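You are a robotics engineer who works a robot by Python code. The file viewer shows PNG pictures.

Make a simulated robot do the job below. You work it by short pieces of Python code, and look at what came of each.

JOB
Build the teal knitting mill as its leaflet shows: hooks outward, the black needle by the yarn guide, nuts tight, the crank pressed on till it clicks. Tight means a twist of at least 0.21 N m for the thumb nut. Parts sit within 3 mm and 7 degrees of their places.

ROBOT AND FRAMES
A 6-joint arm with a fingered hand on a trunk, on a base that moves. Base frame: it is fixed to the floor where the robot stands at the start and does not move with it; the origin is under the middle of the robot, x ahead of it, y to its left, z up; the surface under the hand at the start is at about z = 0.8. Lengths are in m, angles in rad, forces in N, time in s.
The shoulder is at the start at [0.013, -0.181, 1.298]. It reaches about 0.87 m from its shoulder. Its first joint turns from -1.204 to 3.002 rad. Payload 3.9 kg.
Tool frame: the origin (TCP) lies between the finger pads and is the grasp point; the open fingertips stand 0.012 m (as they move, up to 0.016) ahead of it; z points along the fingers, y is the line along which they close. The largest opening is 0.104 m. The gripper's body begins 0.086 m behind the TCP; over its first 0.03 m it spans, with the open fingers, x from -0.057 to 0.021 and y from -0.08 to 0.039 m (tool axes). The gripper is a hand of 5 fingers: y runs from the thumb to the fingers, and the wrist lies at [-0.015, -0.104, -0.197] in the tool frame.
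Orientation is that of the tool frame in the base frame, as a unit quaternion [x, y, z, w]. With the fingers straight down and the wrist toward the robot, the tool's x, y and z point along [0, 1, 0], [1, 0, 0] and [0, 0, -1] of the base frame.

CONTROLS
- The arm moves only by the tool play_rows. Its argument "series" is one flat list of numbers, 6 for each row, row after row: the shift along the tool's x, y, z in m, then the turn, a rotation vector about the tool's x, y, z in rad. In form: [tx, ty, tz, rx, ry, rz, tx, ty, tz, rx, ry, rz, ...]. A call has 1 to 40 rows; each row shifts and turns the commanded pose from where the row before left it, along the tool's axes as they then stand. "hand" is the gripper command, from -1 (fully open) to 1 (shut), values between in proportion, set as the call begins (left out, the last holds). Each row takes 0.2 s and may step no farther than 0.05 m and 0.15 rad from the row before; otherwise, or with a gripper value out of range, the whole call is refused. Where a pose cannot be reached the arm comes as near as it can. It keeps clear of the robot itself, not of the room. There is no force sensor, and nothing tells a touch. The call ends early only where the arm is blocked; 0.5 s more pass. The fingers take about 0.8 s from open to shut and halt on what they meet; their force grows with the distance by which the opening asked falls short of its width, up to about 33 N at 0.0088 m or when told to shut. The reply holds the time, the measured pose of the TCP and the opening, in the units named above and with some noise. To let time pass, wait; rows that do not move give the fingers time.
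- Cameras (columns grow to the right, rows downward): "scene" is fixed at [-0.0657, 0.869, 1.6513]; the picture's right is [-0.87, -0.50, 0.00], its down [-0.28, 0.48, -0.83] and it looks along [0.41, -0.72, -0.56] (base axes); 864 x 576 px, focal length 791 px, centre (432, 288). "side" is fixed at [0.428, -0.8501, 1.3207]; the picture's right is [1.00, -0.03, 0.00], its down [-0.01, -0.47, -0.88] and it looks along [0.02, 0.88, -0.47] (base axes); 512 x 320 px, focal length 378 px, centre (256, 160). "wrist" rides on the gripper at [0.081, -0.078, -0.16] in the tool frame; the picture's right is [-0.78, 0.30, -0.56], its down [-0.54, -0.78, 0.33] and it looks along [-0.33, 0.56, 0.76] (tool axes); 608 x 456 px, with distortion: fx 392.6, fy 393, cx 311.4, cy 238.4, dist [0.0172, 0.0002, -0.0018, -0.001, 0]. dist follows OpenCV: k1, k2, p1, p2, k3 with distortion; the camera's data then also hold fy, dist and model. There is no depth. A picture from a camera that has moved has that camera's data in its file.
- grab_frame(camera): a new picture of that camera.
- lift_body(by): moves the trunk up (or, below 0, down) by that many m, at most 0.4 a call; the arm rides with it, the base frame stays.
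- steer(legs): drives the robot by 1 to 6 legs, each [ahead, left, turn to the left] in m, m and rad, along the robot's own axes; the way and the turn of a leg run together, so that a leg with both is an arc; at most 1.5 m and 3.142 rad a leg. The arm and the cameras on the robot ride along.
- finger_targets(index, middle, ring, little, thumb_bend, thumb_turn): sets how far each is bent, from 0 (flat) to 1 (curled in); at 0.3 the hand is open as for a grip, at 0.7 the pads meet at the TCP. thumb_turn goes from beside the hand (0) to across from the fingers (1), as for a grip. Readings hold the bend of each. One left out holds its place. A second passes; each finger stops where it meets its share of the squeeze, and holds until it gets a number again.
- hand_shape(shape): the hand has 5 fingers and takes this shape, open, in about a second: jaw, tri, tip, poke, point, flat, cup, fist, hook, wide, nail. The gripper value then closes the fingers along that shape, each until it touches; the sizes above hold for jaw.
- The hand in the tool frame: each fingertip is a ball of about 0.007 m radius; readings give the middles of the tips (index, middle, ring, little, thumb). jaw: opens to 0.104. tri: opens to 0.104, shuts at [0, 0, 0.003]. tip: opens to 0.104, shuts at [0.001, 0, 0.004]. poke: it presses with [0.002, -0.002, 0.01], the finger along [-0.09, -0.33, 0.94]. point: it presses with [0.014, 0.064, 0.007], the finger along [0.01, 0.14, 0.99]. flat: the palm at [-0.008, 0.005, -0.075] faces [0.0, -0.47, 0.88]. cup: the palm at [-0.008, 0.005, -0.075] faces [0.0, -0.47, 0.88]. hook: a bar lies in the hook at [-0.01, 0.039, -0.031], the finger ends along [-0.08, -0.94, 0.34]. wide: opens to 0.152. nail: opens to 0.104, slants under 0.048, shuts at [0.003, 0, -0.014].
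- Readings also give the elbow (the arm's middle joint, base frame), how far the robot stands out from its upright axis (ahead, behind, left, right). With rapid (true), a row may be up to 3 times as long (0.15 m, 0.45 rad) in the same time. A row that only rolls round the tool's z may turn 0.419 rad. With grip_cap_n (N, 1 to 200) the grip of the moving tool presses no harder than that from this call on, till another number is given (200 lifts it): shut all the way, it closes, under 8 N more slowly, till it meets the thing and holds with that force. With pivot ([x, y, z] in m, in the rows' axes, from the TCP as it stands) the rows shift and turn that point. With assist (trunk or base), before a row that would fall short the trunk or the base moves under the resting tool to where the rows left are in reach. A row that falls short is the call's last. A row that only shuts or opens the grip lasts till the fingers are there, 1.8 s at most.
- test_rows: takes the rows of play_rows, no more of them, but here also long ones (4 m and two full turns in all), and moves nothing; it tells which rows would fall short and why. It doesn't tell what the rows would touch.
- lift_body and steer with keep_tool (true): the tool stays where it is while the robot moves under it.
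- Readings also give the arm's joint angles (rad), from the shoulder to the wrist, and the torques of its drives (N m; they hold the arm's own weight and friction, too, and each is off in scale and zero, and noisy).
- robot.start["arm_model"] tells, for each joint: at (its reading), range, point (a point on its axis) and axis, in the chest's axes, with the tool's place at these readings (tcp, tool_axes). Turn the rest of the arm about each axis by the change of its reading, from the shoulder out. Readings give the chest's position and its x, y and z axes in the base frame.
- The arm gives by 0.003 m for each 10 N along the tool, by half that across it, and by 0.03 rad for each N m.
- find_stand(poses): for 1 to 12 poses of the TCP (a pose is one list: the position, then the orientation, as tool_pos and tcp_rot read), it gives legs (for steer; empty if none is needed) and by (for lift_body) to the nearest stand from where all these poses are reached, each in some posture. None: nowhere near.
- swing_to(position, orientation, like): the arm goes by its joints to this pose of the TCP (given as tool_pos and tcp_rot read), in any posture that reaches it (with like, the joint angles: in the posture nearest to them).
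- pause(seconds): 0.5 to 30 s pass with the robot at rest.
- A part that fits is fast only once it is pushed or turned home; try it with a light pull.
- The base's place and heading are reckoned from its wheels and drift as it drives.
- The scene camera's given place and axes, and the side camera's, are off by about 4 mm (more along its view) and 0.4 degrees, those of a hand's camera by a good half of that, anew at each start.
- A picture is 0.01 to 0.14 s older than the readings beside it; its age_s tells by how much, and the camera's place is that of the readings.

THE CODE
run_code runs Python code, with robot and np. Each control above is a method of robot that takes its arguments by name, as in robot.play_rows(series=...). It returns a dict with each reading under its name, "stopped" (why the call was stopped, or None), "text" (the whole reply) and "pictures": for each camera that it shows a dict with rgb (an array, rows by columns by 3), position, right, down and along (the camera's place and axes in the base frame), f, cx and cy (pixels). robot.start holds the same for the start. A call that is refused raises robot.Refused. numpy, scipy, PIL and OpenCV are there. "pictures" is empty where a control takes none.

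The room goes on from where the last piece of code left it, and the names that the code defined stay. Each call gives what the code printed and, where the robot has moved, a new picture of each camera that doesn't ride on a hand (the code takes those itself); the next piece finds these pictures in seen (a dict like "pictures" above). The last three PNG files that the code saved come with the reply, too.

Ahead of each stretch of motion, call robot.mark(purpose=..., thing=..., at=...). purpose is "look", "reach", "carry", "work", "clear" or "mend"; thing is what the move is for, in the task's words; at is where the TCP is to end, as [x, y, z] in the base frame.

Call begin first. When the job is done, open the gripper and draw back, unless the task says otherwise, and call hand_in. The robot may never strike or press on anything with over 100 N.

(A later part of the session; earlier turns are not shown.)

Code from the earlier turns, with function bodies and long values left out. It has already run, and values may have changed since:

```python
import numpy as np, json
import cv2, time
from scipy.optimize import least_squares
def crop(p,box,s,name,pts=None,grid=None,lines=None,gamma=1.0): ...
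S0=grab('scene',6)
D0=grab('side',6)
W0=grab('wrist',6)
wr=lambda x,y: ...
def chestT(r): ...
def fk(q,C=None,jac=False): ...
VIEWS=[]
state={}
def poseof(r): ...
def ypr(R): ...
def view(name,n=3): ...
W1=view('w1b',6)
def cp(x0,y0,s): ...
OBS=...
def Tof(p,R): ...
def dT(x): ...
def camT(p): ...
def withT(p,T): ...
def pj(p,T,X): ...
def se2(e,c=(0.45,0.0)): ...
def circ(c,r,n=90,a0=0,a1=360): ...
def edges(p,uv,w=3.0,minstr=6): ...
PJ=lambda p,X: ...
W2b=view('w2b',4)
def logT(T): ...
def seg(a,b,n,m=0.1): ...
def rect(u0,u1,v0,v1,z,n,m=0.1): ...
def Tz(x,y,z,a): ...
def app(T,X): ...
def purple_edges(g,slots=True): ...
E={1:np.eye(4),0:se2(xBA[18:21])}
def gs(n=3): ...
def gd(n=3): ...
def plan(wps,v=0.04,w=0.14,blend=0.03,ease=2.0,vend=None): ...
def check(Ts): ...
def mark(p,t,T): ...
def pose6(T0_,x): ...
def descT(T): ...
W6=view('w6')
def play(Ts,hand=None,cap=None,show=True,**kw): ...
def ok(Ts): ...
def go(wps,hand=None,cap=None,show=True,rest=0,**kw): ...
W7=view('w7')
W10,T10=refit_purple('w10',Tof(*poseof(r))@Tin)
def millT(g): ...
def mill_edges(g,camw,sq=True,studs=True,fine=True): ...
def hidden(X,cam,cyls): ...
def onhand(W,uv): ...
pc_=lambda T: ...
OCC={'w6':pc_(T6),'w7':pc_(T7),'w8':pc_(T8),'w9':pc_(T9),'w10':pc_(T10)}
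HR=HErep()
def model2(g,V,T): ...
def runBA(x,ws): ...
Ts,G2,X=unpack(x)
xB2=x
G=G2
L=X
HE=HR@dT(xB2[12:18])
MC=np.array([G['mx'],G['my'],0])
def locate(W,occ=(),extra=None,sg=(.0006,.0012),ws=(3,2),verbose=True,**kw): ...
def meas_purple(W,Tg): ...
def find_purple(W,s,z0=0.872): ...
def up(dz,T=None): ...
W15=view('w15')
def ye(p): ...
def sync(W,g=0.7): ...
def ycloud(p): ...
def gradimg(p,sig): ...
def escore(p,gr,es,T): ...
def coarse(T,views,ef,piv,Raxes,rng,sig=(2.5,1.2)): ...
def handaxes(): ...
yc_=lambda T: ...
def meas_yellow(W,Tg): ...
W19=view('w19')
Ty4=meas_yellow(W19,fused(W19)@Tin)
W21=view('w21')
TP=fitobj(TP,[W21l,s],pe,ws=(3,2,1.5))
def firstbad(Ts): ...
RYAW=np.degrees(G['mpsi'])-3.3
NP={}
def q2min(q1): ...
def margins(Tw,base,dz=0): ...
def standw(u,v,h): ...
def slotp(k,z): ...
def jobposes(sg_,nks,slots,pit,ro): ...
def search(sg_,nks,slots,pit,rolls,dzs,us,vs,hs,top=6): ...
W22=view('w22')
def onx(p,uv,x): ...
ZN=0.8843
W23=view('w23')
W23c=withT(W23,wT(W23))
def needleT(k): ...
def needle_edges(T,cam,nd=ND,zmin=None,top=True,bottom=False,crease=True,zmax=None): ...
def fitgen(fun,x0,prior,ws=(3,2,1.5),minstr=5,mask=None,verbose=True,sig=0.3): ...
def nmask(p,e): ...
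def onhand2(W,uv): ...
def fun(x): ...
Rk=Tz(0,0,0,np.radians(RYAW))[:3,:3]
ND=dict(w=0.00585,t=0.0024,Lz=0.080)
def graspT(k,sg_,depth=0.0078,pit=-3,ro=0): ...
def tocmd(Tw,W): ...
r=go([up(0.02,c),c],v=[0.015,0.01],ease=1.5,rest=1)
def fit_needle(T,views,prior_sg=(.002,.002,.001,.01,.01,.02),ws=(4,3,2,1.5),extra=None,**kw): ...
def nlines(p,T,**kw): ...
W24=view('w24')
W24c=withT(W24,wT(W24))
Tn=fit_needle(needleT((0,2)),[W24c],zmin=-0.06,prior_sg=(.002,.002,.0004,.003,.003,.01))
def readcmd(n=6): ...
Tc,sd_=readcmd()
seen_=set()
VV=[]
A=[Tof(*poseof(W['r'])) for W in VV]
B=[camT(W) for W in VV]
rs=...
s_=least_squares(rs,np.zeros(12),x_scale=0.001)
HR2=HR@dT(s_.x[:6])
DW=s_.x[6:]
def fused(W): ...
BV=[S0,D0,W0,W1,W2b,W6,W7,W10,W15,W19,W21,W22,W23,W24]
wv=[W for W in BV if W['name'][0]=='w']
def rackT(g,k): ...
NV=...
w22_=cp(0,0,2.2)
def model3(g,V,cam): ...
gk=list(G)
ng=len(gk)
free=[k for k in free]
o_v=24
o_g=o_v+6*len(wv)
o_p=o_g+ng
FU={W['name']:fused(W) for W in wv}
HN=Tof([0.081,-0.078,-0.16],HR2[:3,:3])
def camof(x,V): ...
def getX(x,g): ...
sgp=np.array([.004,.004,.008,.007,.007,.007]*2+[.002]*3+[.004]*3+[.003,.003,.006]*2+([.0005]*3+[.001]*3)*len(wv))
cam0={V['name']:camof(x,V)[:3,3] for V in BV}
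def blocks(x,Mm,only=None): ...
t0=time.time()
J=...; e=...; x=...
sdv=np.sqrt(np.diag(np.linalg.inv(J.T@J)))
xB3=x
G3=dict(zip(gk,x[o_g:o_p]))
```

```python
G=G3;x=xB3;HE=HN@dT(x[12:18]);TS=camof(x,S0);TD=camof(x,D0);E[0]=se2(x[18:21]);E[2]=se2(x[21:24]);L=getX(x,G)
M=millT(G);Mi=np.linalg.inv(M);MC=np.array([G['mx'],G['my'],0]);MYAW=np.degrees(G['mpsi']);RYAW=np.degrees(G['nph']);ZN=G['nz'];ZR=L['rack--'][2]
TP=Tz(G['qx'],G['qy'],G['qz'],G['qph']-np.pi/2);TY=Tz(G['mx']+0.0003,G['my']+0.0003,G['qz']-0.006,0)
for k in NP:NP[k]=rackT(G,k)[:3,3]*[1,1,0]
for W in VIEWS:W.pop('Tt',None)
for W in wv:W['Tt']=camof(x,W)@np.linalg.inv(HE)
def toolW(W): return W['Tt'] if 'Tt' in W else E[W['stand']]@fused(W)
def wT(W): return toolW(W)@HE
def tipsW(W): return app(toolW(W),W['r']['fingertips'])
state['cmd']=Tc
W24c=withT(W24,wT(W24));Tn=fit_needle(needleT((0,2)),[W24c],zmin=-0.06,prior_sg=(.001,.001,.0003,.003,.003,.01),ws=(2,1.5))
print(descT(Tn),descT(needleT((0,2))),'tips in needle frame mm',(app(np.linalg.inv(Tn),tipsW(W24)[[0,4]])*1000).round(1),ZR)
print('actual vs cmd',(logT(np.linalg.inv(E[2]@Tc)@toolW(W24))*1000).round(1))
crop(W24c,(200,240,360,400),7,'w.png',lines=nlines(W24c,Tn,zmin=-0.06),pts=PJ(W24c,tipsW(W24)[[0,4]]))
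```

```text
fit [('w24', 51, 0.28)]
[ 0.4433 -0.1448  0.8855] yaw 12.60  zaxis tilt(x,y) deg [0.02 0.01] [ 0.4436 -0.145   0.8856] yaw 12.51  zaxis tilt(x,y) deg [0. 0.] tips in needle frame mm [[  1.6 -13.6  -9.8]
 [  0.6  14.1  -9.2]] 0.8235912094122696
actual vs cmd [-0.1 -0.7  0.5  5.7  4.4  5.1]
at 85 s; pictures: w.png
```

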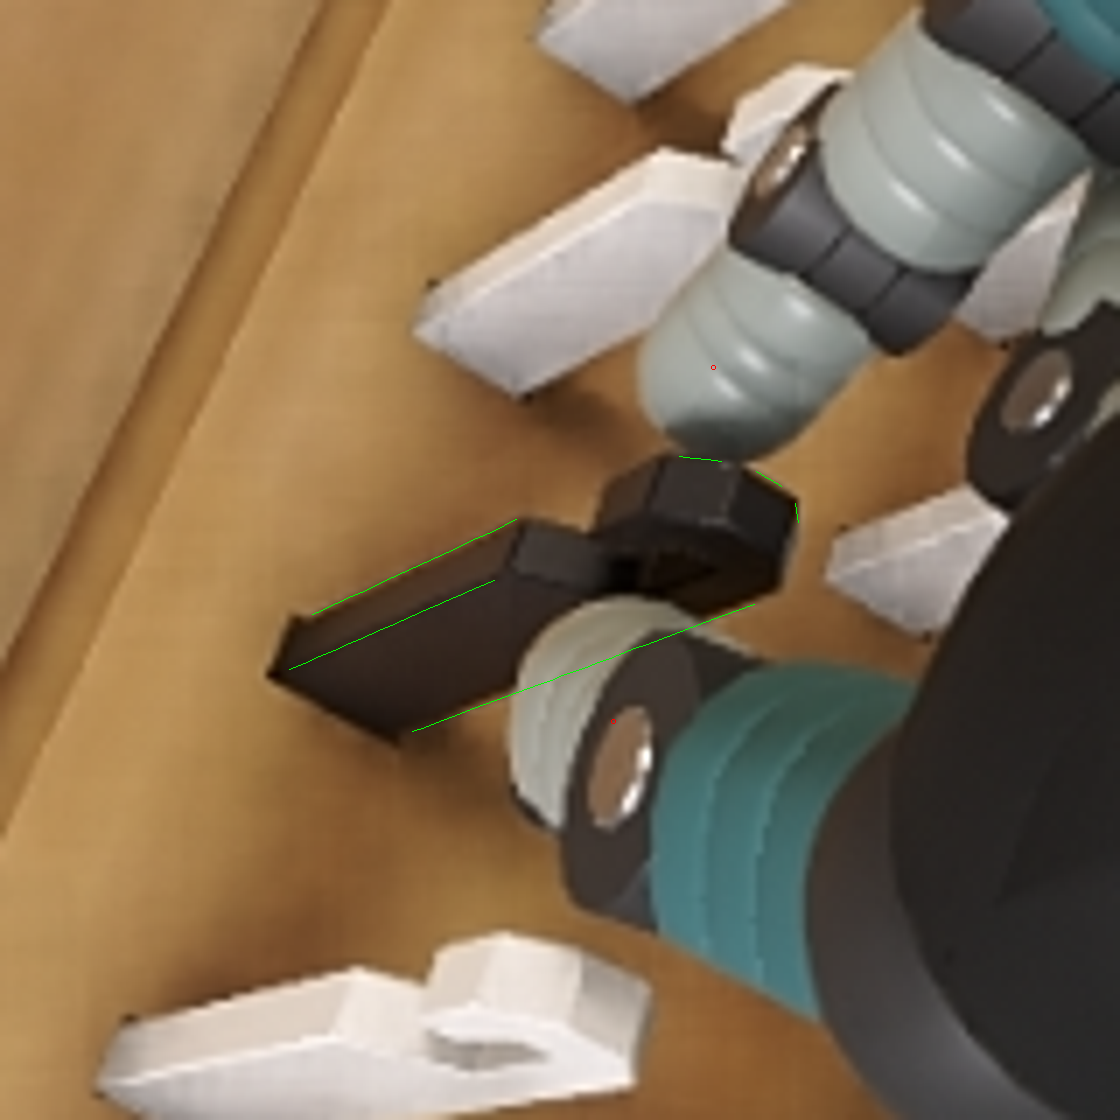

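```python
c=state['cmd'].copy();c[:3,3]+=Rk@[-0.0006,0,0.0013]
r=play([c],hand=1.0,cap=5)
r=play([c]);print(r['fingertips'],r['gripper_width'])
W25=view('w25');W25c=withT(W25,wT(W25));Tn=fit_needle(needleT((0,2)),[W25c],zmin=-0.06,prior_sg=(.001,.001,.0003,.02,.02,.03),ws=(3,2,1.5))
print(descT(Tn),(app(np.linalg.inv(Tn),tipsW(W25)[[0,4]])*1000).round(1))
crop(W25c,(200,240,360,400),7,'w.png',lines=nlines(W25c,Tn,zmin=-0.06),pts=PJ(W25c,tipsW(W25)[[0,4]]))
```

```text
t 85.3 stop None p [ 0.4399 -0.1418  0.8822] ypr [-77.37  -3.01   0.13] w 0.0 q [0.377, 0.649, 0.0, 1.117, -0.098, -1.485, 1.482]
  err(tool axes) mm [-0.4 -0.7 -0.9] deg [0.15 0.14 0.09]
t 86.1 stop None p [ 0.4399 -0.1419  0.8819] ypr [-77.37  -3.01   0.13] w 0.0 q [0.377, 0.649, 0.0, 1.117, -0.098, -1.484, 1.482]
  err(tool axes) mm [-0.4 -0.6 -0.6] deg [0.15 0.14 0.09]
[[0.0006, 0.0067, 0.0058], [-0.0083, -0.0033, -0.0531], [-0.0248, -0.0067, -0.0605], [-0.0364, -0.0079, -0.0672], [0.0002, -0.0078, 0.003]] 0.0
  fit [('w25', 46, 0.32)]
[ 0.4431 -0.1455  0.8856] yaw 12.42  zaxis tilt(x,y) deg [0.58 0.59] [[ 1.1 -6.5 -9.9]
 [ 0.6  8.1 -7.7]]
at 86 s; pictures: scene, side, w.png
```

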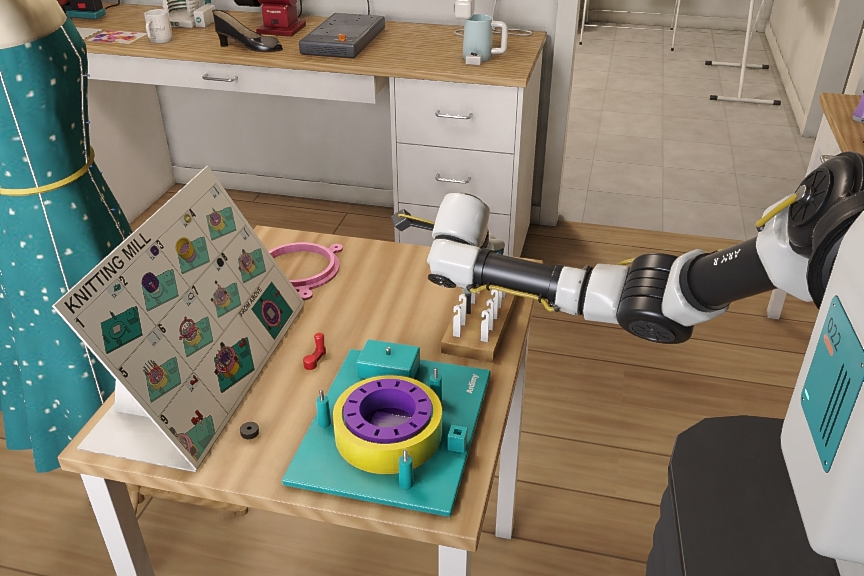

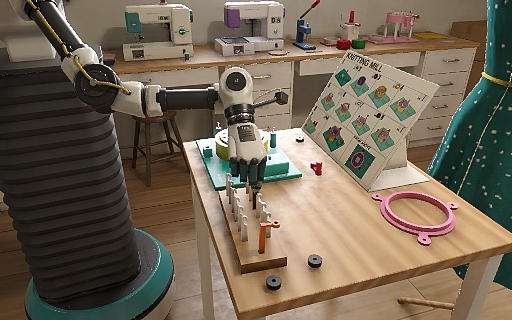

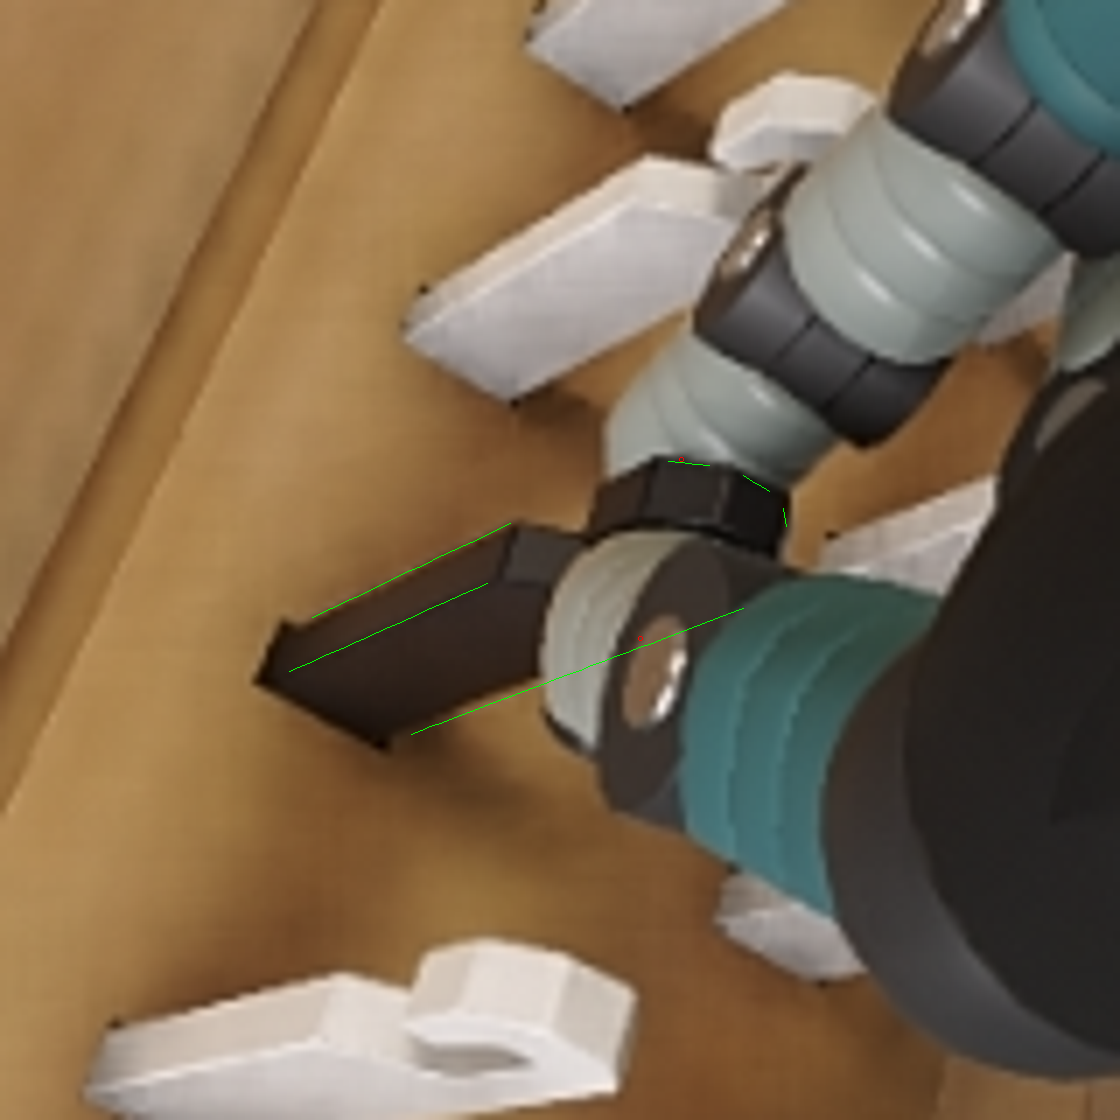

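```python
Tin=np.linalg.inv(toolW(W25))@Tn
mark('carry','black needle',up(0.09))
r=go([up(0.028),up(0.09)],v=[0.008,0.025],ease=1.5,rest=1);print(r['fingertips'])
W26=view('w26');s=gs();d=gd();W26c=withT(W26,wT(W26));Tn=toolW(W26)@Tin
crop(W26c,(170,240,350,420),6,'w.png',lines=nlines(W26c,Tn,bottom=True),pts=PJ(W26c,tipsW(W26)[[0,4]]),grid=10)
u_,v_=PJ(s,app(Tn,[0,0,-0.04]))[0];crop(s,(u_-35,v_-40,u_+35,v_+40),10,'s.png',lines=nlines(s,Tn,bottom=True))
u_,v_=PJ(d,app(Tn,[0,0,-0.04]))[0];crop(d,(u_-25,v_-30,u_+25,v_+30),14,'d.png',lines=nlines(d,Tn,bottom=True))
```

```text
t 88.1 stop None p [ 0.4388 -0.1433  0.9714] ypr [-77.24  -3.09  -0.23] w 0.0 q [0.408, 0.752, 0.0, 1.318, -0.012, -1.712, 1.408]
  err(tool axes) mm [-1.8  0.5  0. ] deg [ 0.07 -0.21 -0.05]
[[0.0006, 0.0067, 0.0058], [-0.0079, -0.0021, -0.0568], [-0.0248, -0.0053, -0.0639], [-0.0363, -0.0055, -0.07], [0.0002, -0.0078, 0.003]]
at 88 s; pictures: scene, side, w.png, s.png, d.png
```

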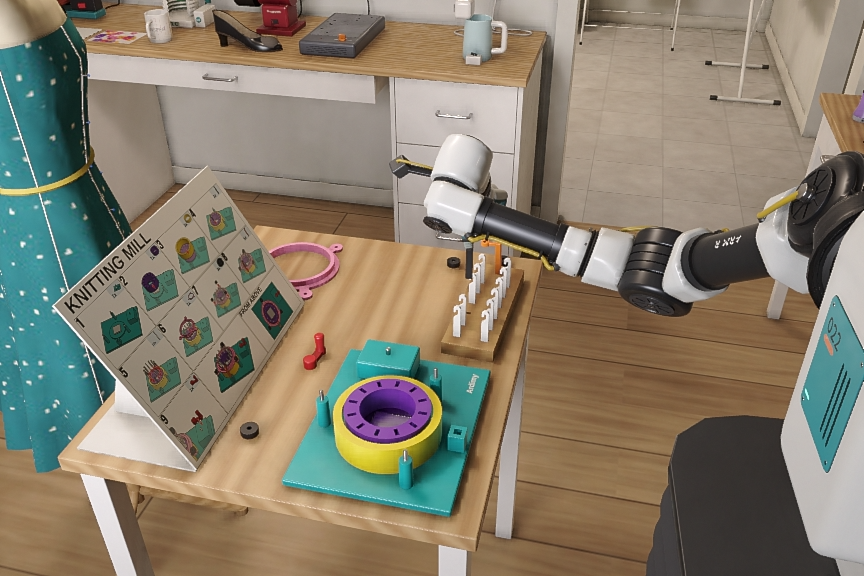

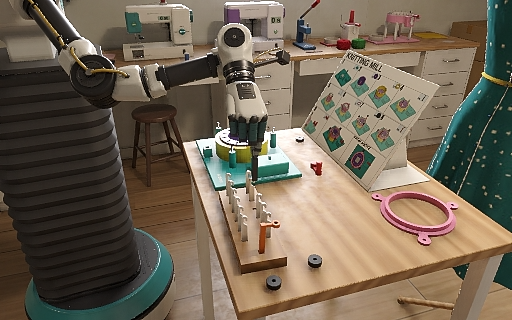

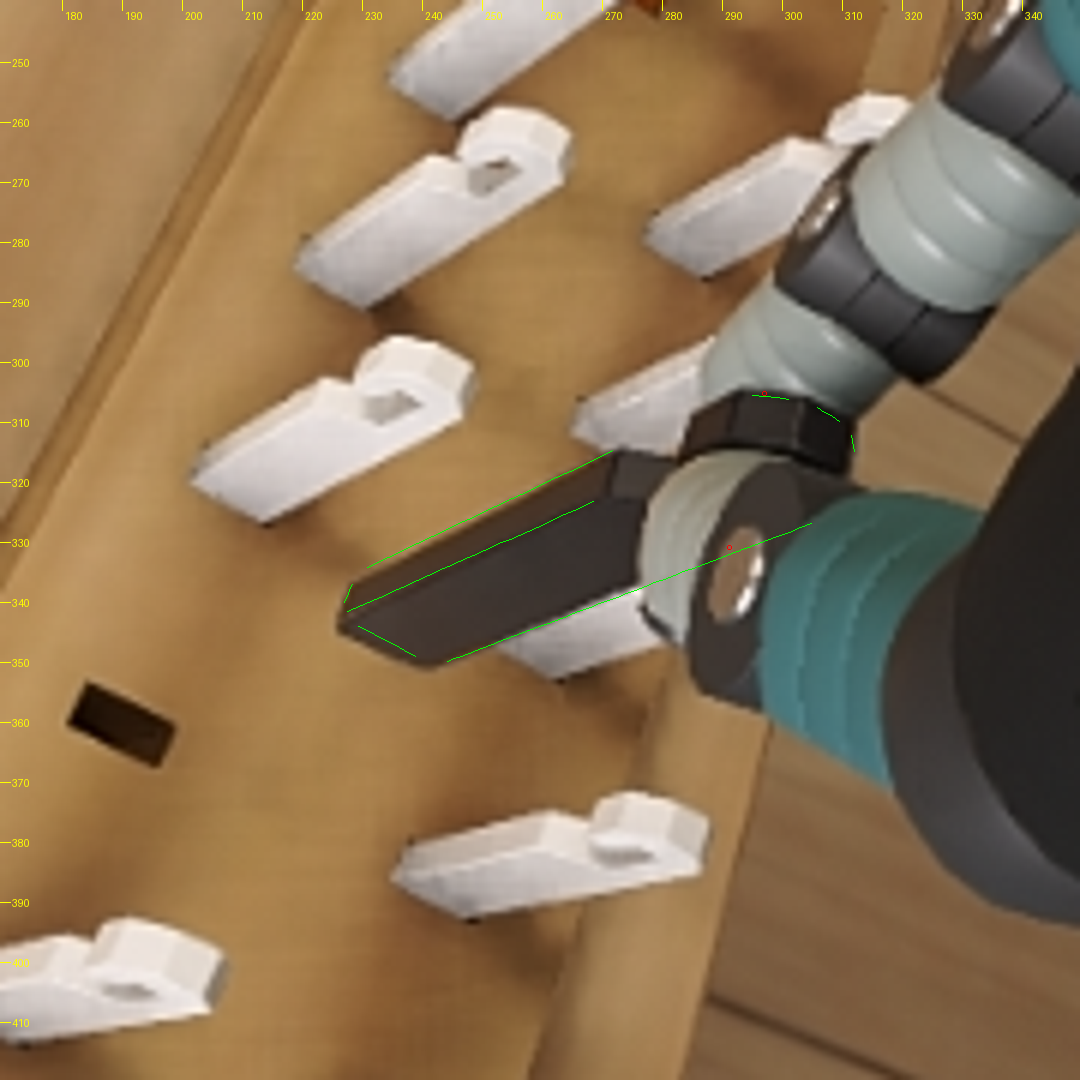

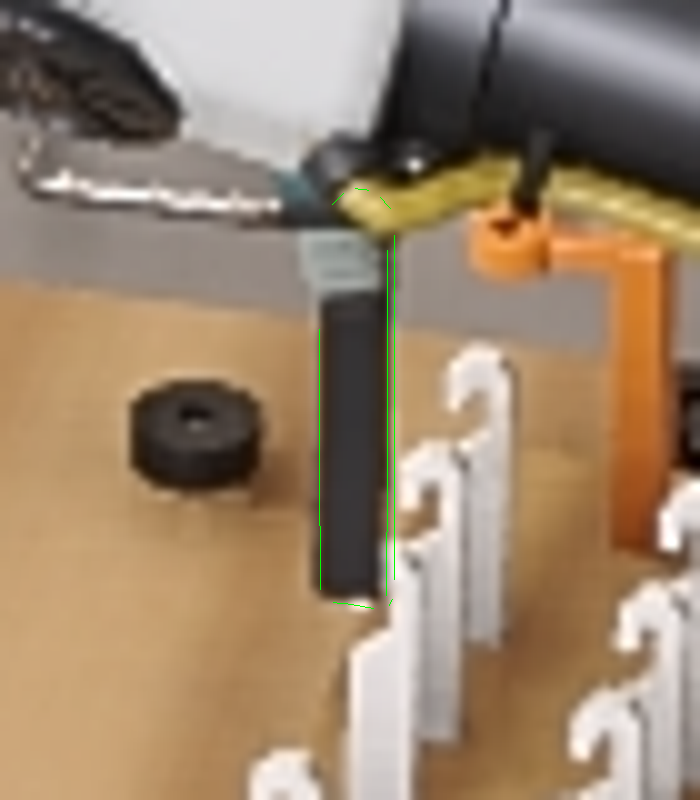

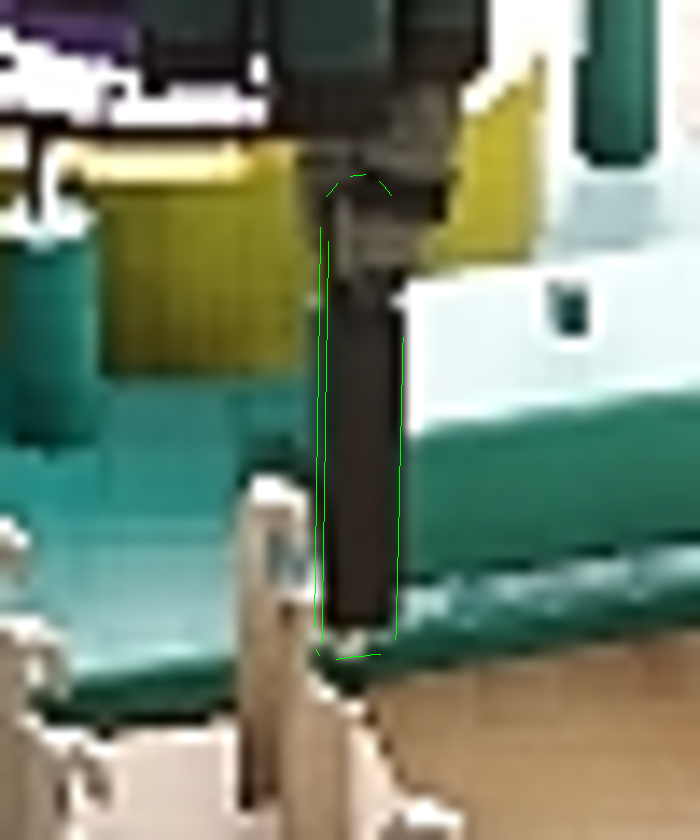

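```python
def locate_rack(W,ks,ws=(3,2,1.5),sg=(.0005,.001),occ=None):
    F=E[W['stand']]@fused(W);cam=(F@HE)[:3,3];es=[];wt=[]
    for k in ks:
        T=needleT(k);e,w_=needle_edges(T,cam,zmin=-0.06,crease=False);es+=[app(T,a_) for a_ in e];wt.append(w_)
    wt=np.concatenate(wt);f=lambda x:[(W,[pj(W,F@dT(x)@HE,e) for e in es],wt)]
    x=fitgen(f,np.zeros(6),lambda x:x/np.array([sg[0]]*3+[sg[1]]*3),ws=ws,mask=nmask,verbose=False);print('  rack locate',state['fitstat'],(x*1000).round(1))
    W['Tt']=F@dT(x);return withT(W,W['Tt']@HE)
W26c=locate_rack(W26,[(0,1),(0,3),(0,4),(0,5),(1,1),(1,4)])
Tn0=toolW(W26)@Tin;vs=[W26c,s,d]
def f(x):
    T=pose6(Tn0,x[:6]);o=[]
    for p in vs:
        es,wt=needle_edges(Tn0,p['position'],dict(ND,Lz=0.078),bottom=True,top=p is W26c,zmax=None if p is W26c else -0.022)
        es=[np.c_[e[:,:2],np.where(e[:,2]<-0.0779,-x[6],e[:,2])] for e in es];o.append((p,[PJ(p,app(T,e)) for e in es],wt))
    return o
x=fitgen(f,np.r_[np.zeros(6),0.079],lambda x:np.r_[x[:6]/np.array([.0007,.0007,.0005,.05,.05,.05]),(x[6]-0.079)/0.004],ws=(4,3,2,1.5),mask=nmask)
Tn=pose6(Tn0,x[:6]);print(descT(Tn),x[6],np.sqrt(np.diag(state['cov'])).round(5));print(descT(Tn0))
crop(W26c,(215,300,315,370),12,'w.png',lines=f(x)[0][1],gamma=0.6);crop(W26c,(218,325,268,360),20,'w2.png',gamma=0.6)
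u_,v_=PJ(s,app(Tn,[0,0,-0.05]))[0];crop(s,(u_-20,v_-25,u_+20,v_+25),16,'s.png',lines=f(x)[1][1])
```

```text
rack locate [('w26', 316, 0.12)] [ 0.2  0.  -0.2 -0.1  0.5  2.2]
  fit [('w26', 89, 0.14), ('scene', 102, 0.29), ('side', 85, 0.38)]
[ 0.4424 -0.1481  0.9762] yaw 16.84  zaxis tilt(x,y) deg [ 0.55 -2.29] 0.07761627516067761 [0.00019 0.00035 0.0005  0.00538 0.00332 0.01575 0.00056]
[ 0.4423 -0.1464  0.9762] yaw 12.37  zaxis tilt(x,y) deg [0.94 0.76]
at 88 s; pictures: w.png, w2.png, s.png
```

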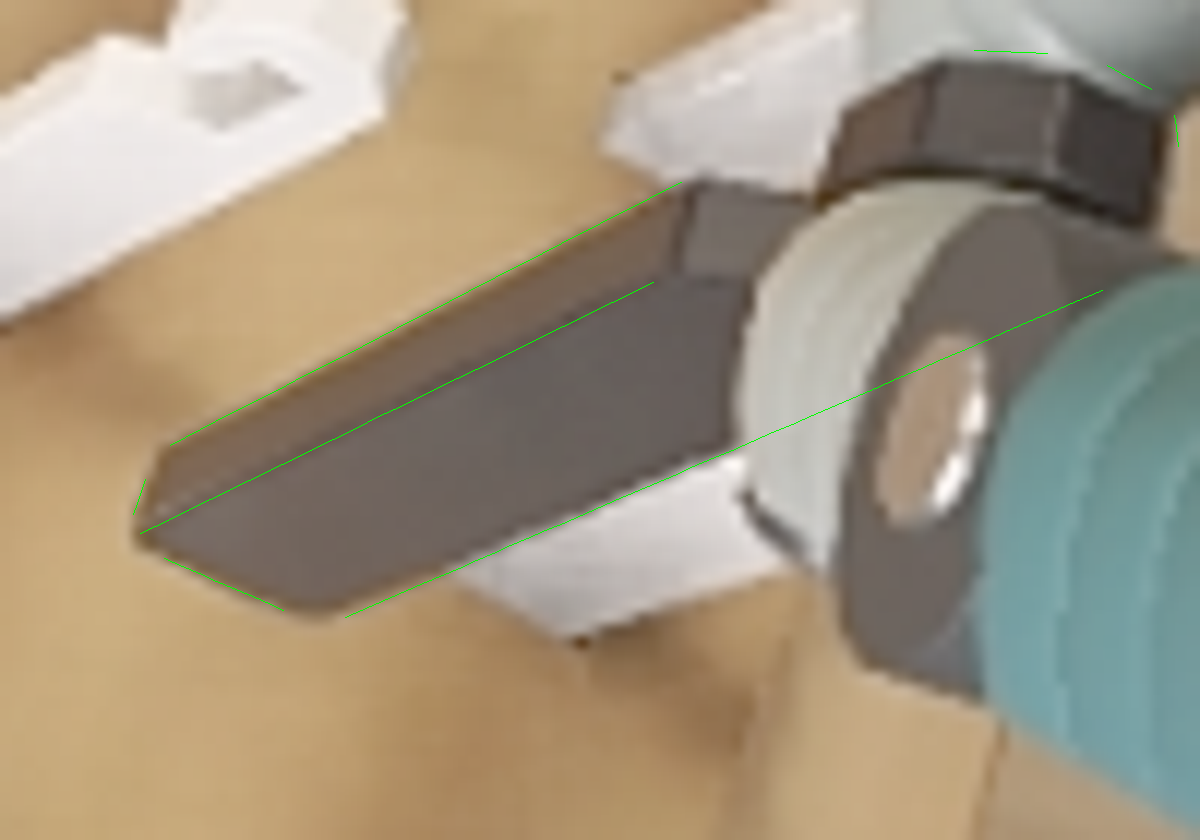

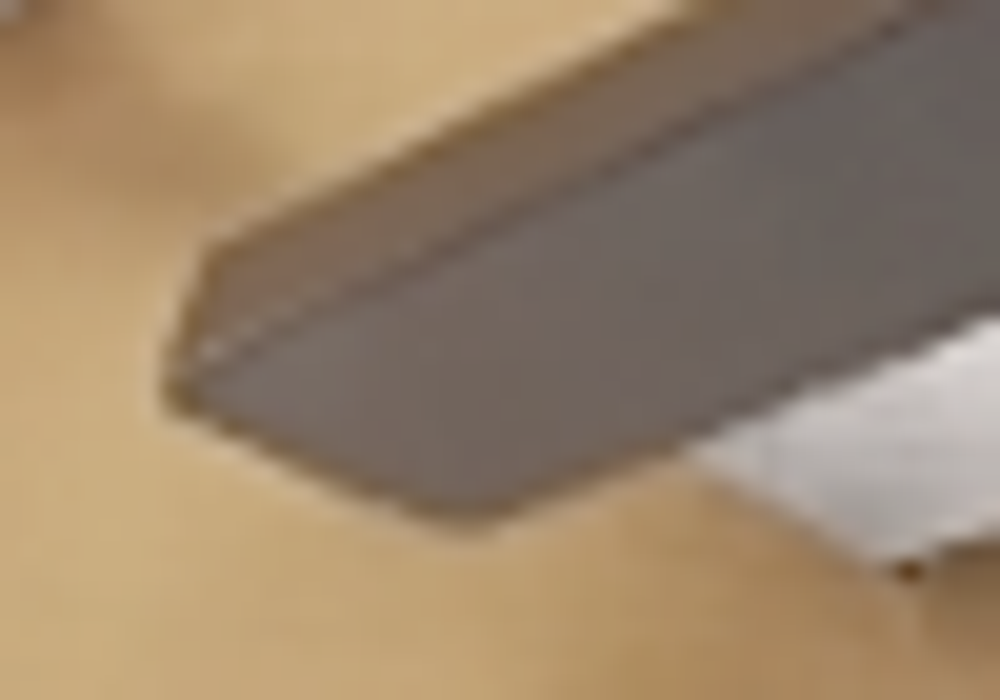

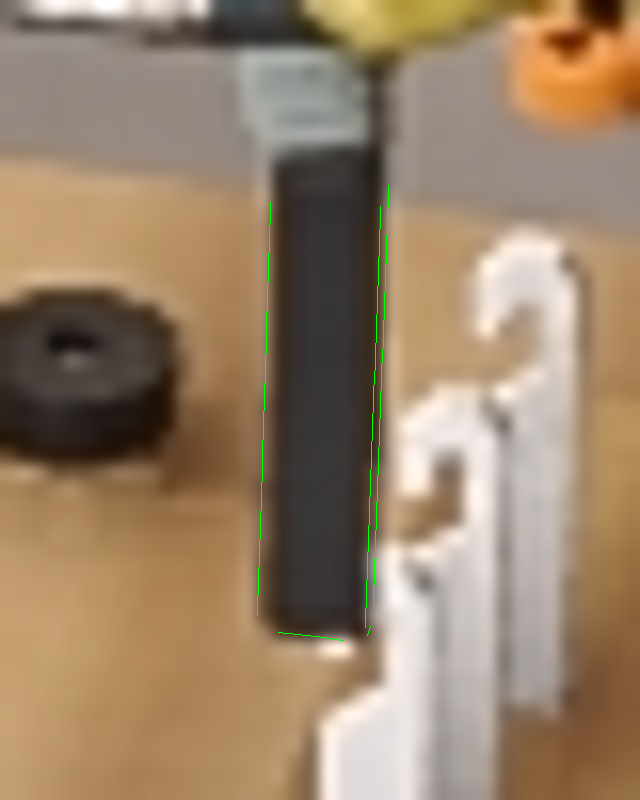

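```python
ND=dict(w=0.00585,t=0.0024,Lz=0.078,ch=0.001,chz=0.003)
def held_edges(T,p,nd=None,zin=None):
    """edges of a held needle; zin: needle-frame z below which it is hidden (in a slot)"""
    nd=nd or ND;c=app(np.linalg.inv(T),p['position']);w,t,Lz=nd['w'],nd['t'],nd['Lz'];wr_=p['name'][0]=='w';o=[];wt=[]
    sx=1 if c[0]>0 else -1;sy=1 if c[1]>0 else -1;seex=abs(c[0])>w;seey=abs(c[1])>t
    zb=-0.074 if zin is None else max(zin+0.001,-0.074)
    for x in(-1,1):
        for y in(-1,1):
            vis=(seex and x==sx)+(seey and y==sy)
            if vis==0 or (vis==2 and not wr_):continue
            z1=-0.0235 if (x>0 or not wr_) else -0.02
            o.append(seg((x*w,y*t,zb),(x*w,y*t,z1),max(3,int((z1-zb)/0.0018)),0.02));wt.append((1 if vis==1 else 0.5)*(1 if wr_ else 0.7))
    if wr_:
        pr=[(-w,-0.004),(-0.0025,0),(0.002,0),(w,-0.005)]
        for (x0,z0),(x1,z1) in zip(pr[:-1],pr[1:]):
            n=np.array([-(z1-z0),x1-x0]);face=n@(c[[0,2]]-[x0,z0])>0
            o.append(seg((x0,-sy*t if face else sy*t,z0),(x1,-sy*t if face else sy*t,z1),4,0.25));wt.append(1)
        if sx>0:o.append(seg((w-0.0005,-sy*t,-0.0216),(w-0.003,-sy*t,-0.0198),3,0.1));wt.append(0.5)
    if zin is None and (seey or wr_):
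        wb=w-nd['ch'];o.append(seg((-wb,sy*t,-Lz),(wb,sy*t,-Lz),8 if wr_ else 4,0.15 if wr_ else 0.3));wt.append(1.5)
        if seex and wr_:o.append(seg((sx*w,-t,-Lz+nd['chz']),(sx*w,t,-Lz+nd['chz']),4,0.3));wt.append(0.5)
    return o,np.concatenate([np.full(len(e),k) for e,k in zip(o,wt)])
def thumbmask(p,e):
    if p['name'][0]!='w':return np.ones(len(e),bool)
    q=pj(p,HE,np.array(p['r']['fingertips'])[4:5])[0]+(1.5,1);d_=np.array([0.95,0.3]);t_=np.clip((e-q)@d_,0,80)
    return np.linalg.norm(e-q-t_[:,None]*d_,axis=1)>20.5
PIV=np.array([0,0,-0.009])
def pivoted(T,x):
    pv=app(T,PIV);R=cv2.Rodrigues(np.array(x[3:6],float))[0];return Tof(pv-R@pv+x[:3],R)@T
def fit_held(T,views,sg=(.0004,.0004,.0003,.05,.05,.04),ws=(4,3,2,1.5),zin=None,freeL=False,verbose=True):
    def f(x):
        Tn_=pivoted(T,x);nd=dict(ND,Lz=x[6]) if freeL else ND;o=[]
        for p in views:
            es,wt=held_edges(T,p,nd,zin);o.append((p,[PJ(p,app(Tn_,e)) for e in es],wt))
        return o
    x=fitgen(f,np.r_[np.zeros(6),[ND['Lz']]*freeL],lambda x:np.r_[x[:6]/np.array(sg),(x[6:]-ND['Lz'])/0.003],ws=ws,mask=thumbmask,verbose=verbose)
    state['heldlines']=f(x);state['heldx']=x
    return pivoted(T,x)
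Tn=fit_held(needleT((0,2)),[withT(W25,wT(W25))],sg=(.0007,.0007,.0002,.01,.01,.02),zin=-0.062);print(descT(Tn));Tin=np.linalg.inv(toolW(W25))@Tn
Tn0=toolW(W26)@Tin
for vs in([W26c,s,d],[W26c,s]):
    Tn=fit_held(Tn0,vs,freeL=True);print(descT(Tn),(state['heldx']*1000).round(1),(np.sqrt(np.diag(state['cov']))*1000).round(1))
crop(W26c,(215,300,315,370),12,'w.png',lines=state['heldlines'][0][1],gamma=0.6)
crop(s,(u_-20,v_-25,u_+20,v_+25),16,'s.png',lines=state['heldlines'][1][1])
```

```text
fit [('w25', 61, 0.22)]
[ 0.4429 -0.1461  0.8856] yaw 13.25  zaxis tilt(x,y) deg [0.28 0.08]
  fit [('w26', 101, 0.2), ('scene', 60, 0.25), ('side', 58, 0.09)]
[ 0.4424 -0.1476  0.9761] yaw 16.50  zaxis tilt(x,y) deg [ 0.39 -1.95] [ 0.2 -0.3 -0.1 38.8 -5.4 57.3 77.8] [ 0.1  0.2  0.3  4.1  3.4 15.1  0.5]
  fit [('w26', 101, 0.17), ('scene', 60, 0.23)]
[ 0.4424 -0.1476  0.9762] yaw 16.37  zaxis tilt(x,y) deg [ 0.51 -1.71] [ 0.3 -0.3 -0.1 34.7 -3.1 55.  78.4] [ 0.1  0.2  0.3  4.5  3.6 15.   0.6]
at 88 s; pictures: w.png, s.png
```

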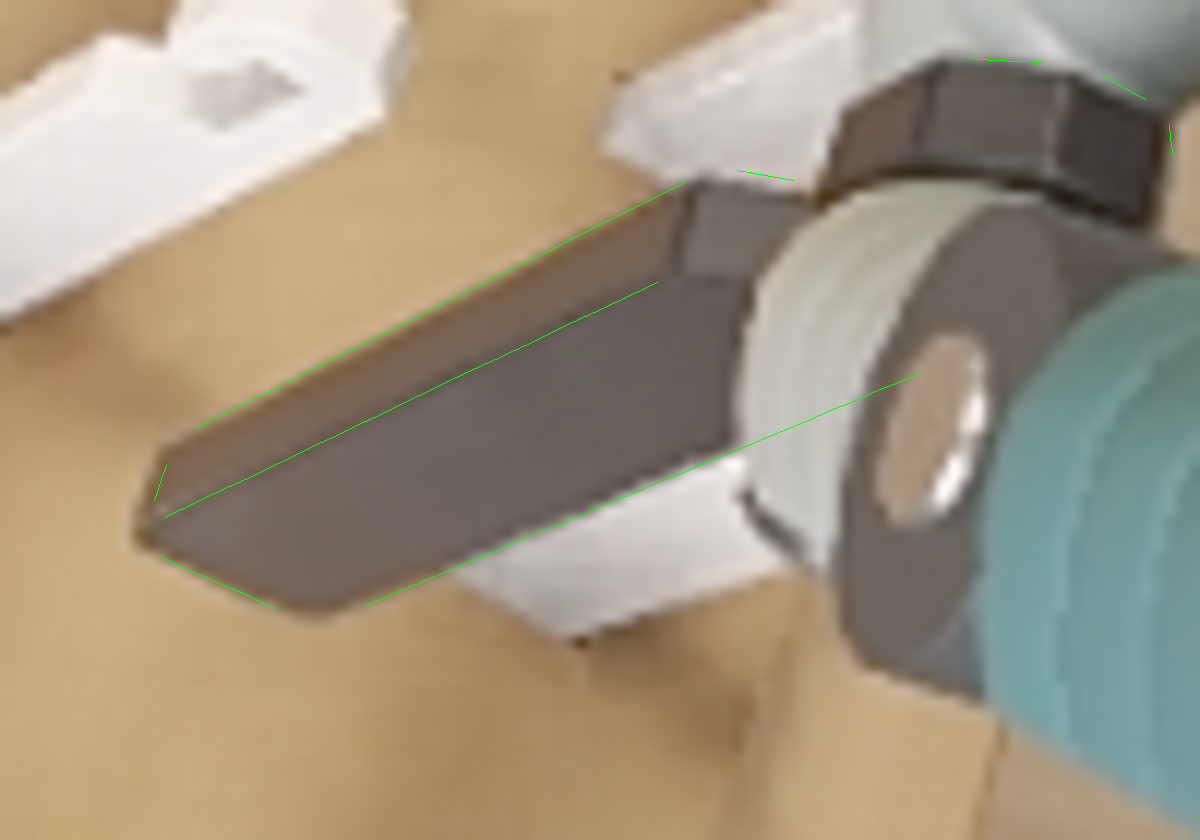

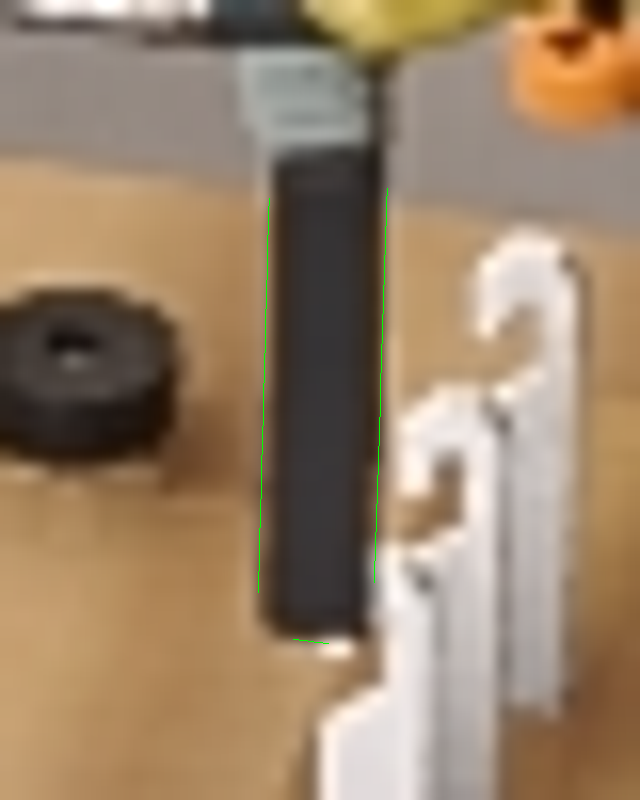

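```python
ND=dict(w=0.00585,t=0.0024,Lz=0.078,ch=0.001,chz=0.0015)
_he=held_edges
def held_edges(T,p,nd=None,zin=None):
    o,wt=_he(T,p,nd,zin);keep=[not(len(e)==3 and e[0,2]>-0.023 and e[0,2]<-0.019 and abs(e[0,0]-e[-1,0])>1e-4) for e in o]
    i=np.cumsum([0]+[len(e) for e in o]);return [e for e,k in zip(o,keep) if k],np.concatenate([wt[i[j]:i[j+1]] for j,k in enumerate(keep) if k])
def fit_held(T,views,sg=(.0004,.0004,.0003,.05,.05,.04),ws=(4,3,2,1.5),zin=None,sL=0.0002,verbose=True):
    def f(x):
        Tn_=pivoted(T,x);o=[]
        for p in views:
            b=x[7]*(1 if p['name'][0]=='w' else 2.5);es,wt=held_edges(T,p,dict(ND,Lz=ND['Lz']+x[6]+b,w=ND['w']+b,t=ND['t']+b),zin);o.append((p,[PJ(p,app(Tn_,e)) for e in es],wt))
        return o
    x=fitgen(f,np.zeros(8),lambda x:x/np.r_[sg,sL,0.00015],ws=ws,mask=thumbmask,verbose=verbose)
    state['heldlines']=f(x);state['heldx']=x
    return pivoted(T,x)
Tn=fit_held(Tn0,[W26c,s,d],sL=0.002);print(descT(Tn),(state['heldx']*1000).round(2),(np.sqrt(np.diag(state['cov']))*1000).round(1))
Tin=np.linalg.inv(toolW(W26))@Tn
def slotT(k,h=0): return TP@Tz(0,0,0,np.radians(30*k))@Tz(0.052,0,ND['Lz']+h,0)
def toolfor(Tobj): return np.linalg.inv(E[state['stand']])@Tobj@np.linalg.inv(Tin)
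def yawof(T): return np.degrees(np.arctan2(T[1,1],T[0,1]))
def carry_wps(Tend,dyaw,zc=0.985,n=4,bow=0.03):
    a_=state['cmd'];o=[]
    for f_ in np.linspace(0,1,n+1)[1:]:
        R=Tz(0,0,0,np.radians(-dyaw*(1-f_)))[:3,:3]@Tend[:3,:3]
        p=a_[:3,3]+(Tend[:3,3]-a_[:3,3])*f_+M[:3,0]*bow*np.sin(np.pi*f_);p[2]=zc;o.append(Tof(p,R))
    return o
Tend=toolfor(slotT(6,0.005));wps=carry_wps(Tend,180,zc=0.972)
wps[-1][2,3]=0.962
Ts_=plan(wps+[Tend],v=[0.04]*4+[0.012],ease=2);print(len(Ts_),ok(Ts_),check(Ts_))
```

```text
fit [('w26', 99, 0.14), ('scene', 60, 0.26), ('side', 56, 0.17)]
[ 0.4424 -0.1476  0.9761] yaw 14.88  zaxis tilt(x,y) deg [ 0.38 -1.98] [ 0.27 -0.29 -0.08 39.02 -5.06 29.04  0.09 -0.07] [ 0.1  0.2  0.3  4.1  3.3 20.3  0.5  0. ]
26 None (np.float64(0.0001), np.float64(0.24), np.float64(0.23), array([ 0.38,  0.72,  0.  ,  1.61,  1.47, -1.76, -1.2 ]))
at 88 s; pictures: scene, side
```

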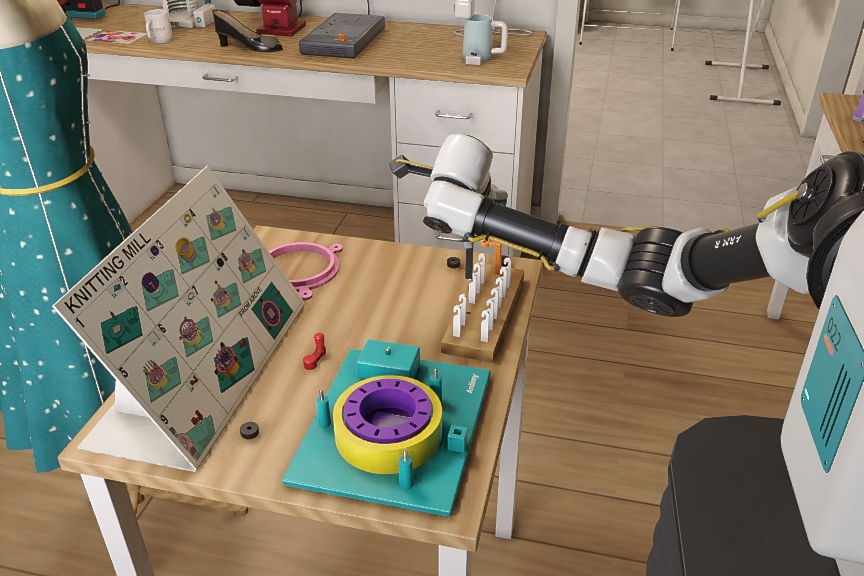

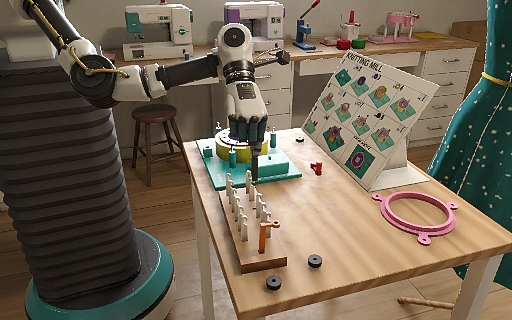

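```python
mark('carry','black needle',Tend)
r=play(Ts_+[Ts_[-1]]);print(r['fingertips'])
FILLED=set()
def slot_edges(ks):
    o=[circ((0,0,0),G['Ro'],72),circ((0,0,0),G['Ri'],48)]
    for k in ks:
        T=Tz(0,0,0,np.radians(30*k));r_=rect(G['s0'],G['s1'],-G['sw'],G['sw'],0,5,0.2)
        o+=[app(T,r_[0]),app(T,r_[2]),app(T,r_[1][1:4]),app(T,r_[3][1:4])]
    return [app(TP,e) for e in o]
def boxhide(X,cam,Tl):
    h=np.zeros(len(X),bool)
    for T in Tl:
        Ti=np.linalg.inv(T);o=app(Ti,X);d_=app(Ti,cam)-o;lo=np.array([-0.0075,-0.004,-0.080]);hi=np.array([0.0075,0.004,0.002])
        t1=(lo-o)/d_;t2=(hi-o)/d_;a_=np.minimum(t1,t2).max(1);b_=np.maximum(t1,t2).min(1);h|=(b_>np.maximum(a_,0))
    return h
def seatT(k): return slotT(k,-SEAT)
SEAT=0.038
def locate_mill(p,held=None,ws=(3,2,1.5),sg=(.0006,.0012),verbose=True):
    wr_=p['name'][0]=='w';F=E[p['stand']]@fused(p) if wr_ else None
    cam=(F@HE)[:3,3] if wr_ else p['position']
    es=slot_edges([k for k in range(12) if k not in FILLED]);wt=np.ones(sum(map(len,es)))
    if wr_:
        e2,w2_=mill_edges(G,cam,sq=False);X2=np.concatenate(e2);w2_=w2_*0.6*~hidden(X2,cam,[(Tz(MC[0],MC[1],G['qz'],0),0.08,-0.06,0)])*((X2-cam)@(F@HE)[:3,2]>0.05)
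        es=es+e2;wt=np.r_[wt,w2_]
    wt=wt*~boxhide(np.concatenate(es),cam,[seatT(k) for k in FILLED]+([held] if held is not None else []))
    if wr_:
        f=lambda x:[(p,[pj(p,F@dT(x)@HE,e) for e in es],wt)]
        x=fitgen(f,np.zeros(6),lambda x:x/np.array([sg[0]]*3+[sg[1]]*3),ws=ws,mask=nmask,verbose=False);p['Tt']=F@dT(x);q=withT(p,p['Tt']@HE)
    else:
        f=lambda x:[(p,[PJ(p,e+np.r_[x,0]) for e in es],wt)]
        x=fitgen(f,np.zeros(2),lambda x:x/0.001,ws=(3,2.4),verbose=False);q=dict(p);q['position']=p['position']-np.r_[x,0]
    if verbose:print('  mill locate',state['fitstat'],(x*1000).round(1))
    q['lines']=f(x)[0][1];return q
def footerr(Tn,k):
    D=np.linalg.inv(slotT(k)@Tz(0,0,-ND['Lz'],0))@Tn@Tz(0,0,-ND['Lz'],0);return D[:3,3]*1000,np.degrees(logT(D)[3:])
def meas_held(k,name,zin=None,usescene=True,pics=True,**kw):
    W=view(name);s=gs();Tg=toolW(W)@Tin
    Wl=locate_mill(W,Tg);sl_=locate_mill(s,Tg);Tg=W['Tt']@Tin
    T1=fit_held(Tg,[Wl],zin=zin,**kw);e1=footerr(T1,k);l1=state['heldlines'][0][1]
    T2=fit_held(T1 if False else Tg,[Wl,sl_],zin=zin,**kw);e2=footerr(T2,k)
    print('  foot (radial,tang,height) wrist',e1[0].round(2),e1[1].round(1),' +scene',e2[0].round(2),e2[1].round(1),(state['heldx']*1000).round(2))
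    if pics:
        crop(Wl,(195,290,325,385),9,'w.png',lines=l1+[(u,(255,0,0)) for u in Wl['lines']])
        u_,v_=PJ(s,app(T2,[0,0,-0.06]))[0];crop(s,(u_-25,v_-35,u_+25,v_+30),13,'s.png',lines=state['heldlines'][1][1])
    return W,(T2 if usescene else T1),T1
W27,Tn,T1=meas_held(6,'w27')
```

```text
t 93.7 stop None p [0.3574 0.1557 0.9462] ypr [ 1.0368e+02 -5.3000e+00 -6.0000e-02] w 0.0 q [0.38, 0.716, 0.0, 1.614, 1.471, -1.766, -1.187]
  err(tool axes) mm [-0.4  0.7 -0.2] deg [-0.24  0.21 -0.07]
[[0.0006, 0.0067, 0.0058], [-0.0079, -0.0021, -0.0568], [-0.0248, -0.0053, -0.0639], [-0.0363, -0.0055, -0.07], [0.0002, -0.0078, 0.003]]
  mill locate [('w27', 263, 0.11)] [ 2.  -0.3  0.5  0.   0.5  0.6]
  mill locate [('scene', 269, 0.1)] [-0.3  0.5]
  fit [('w27', 94, 0.09)]
  fit [('w27', 92, 0.15), ('scene', 52, 0.27)]
  foot (radial,tang,height) wrist [2.17 0.08 5.19] [ 0.3 -0.3 -1.2]  +scene [4.26 2.43 4.95] [ 2.2 -1.9  0.1] [ -0.14  -0.23  -0.37 -50.36  16.53   0.69   0.13  -0.16]
at 94 s; pictures: scene, side, w.png, s.png
```

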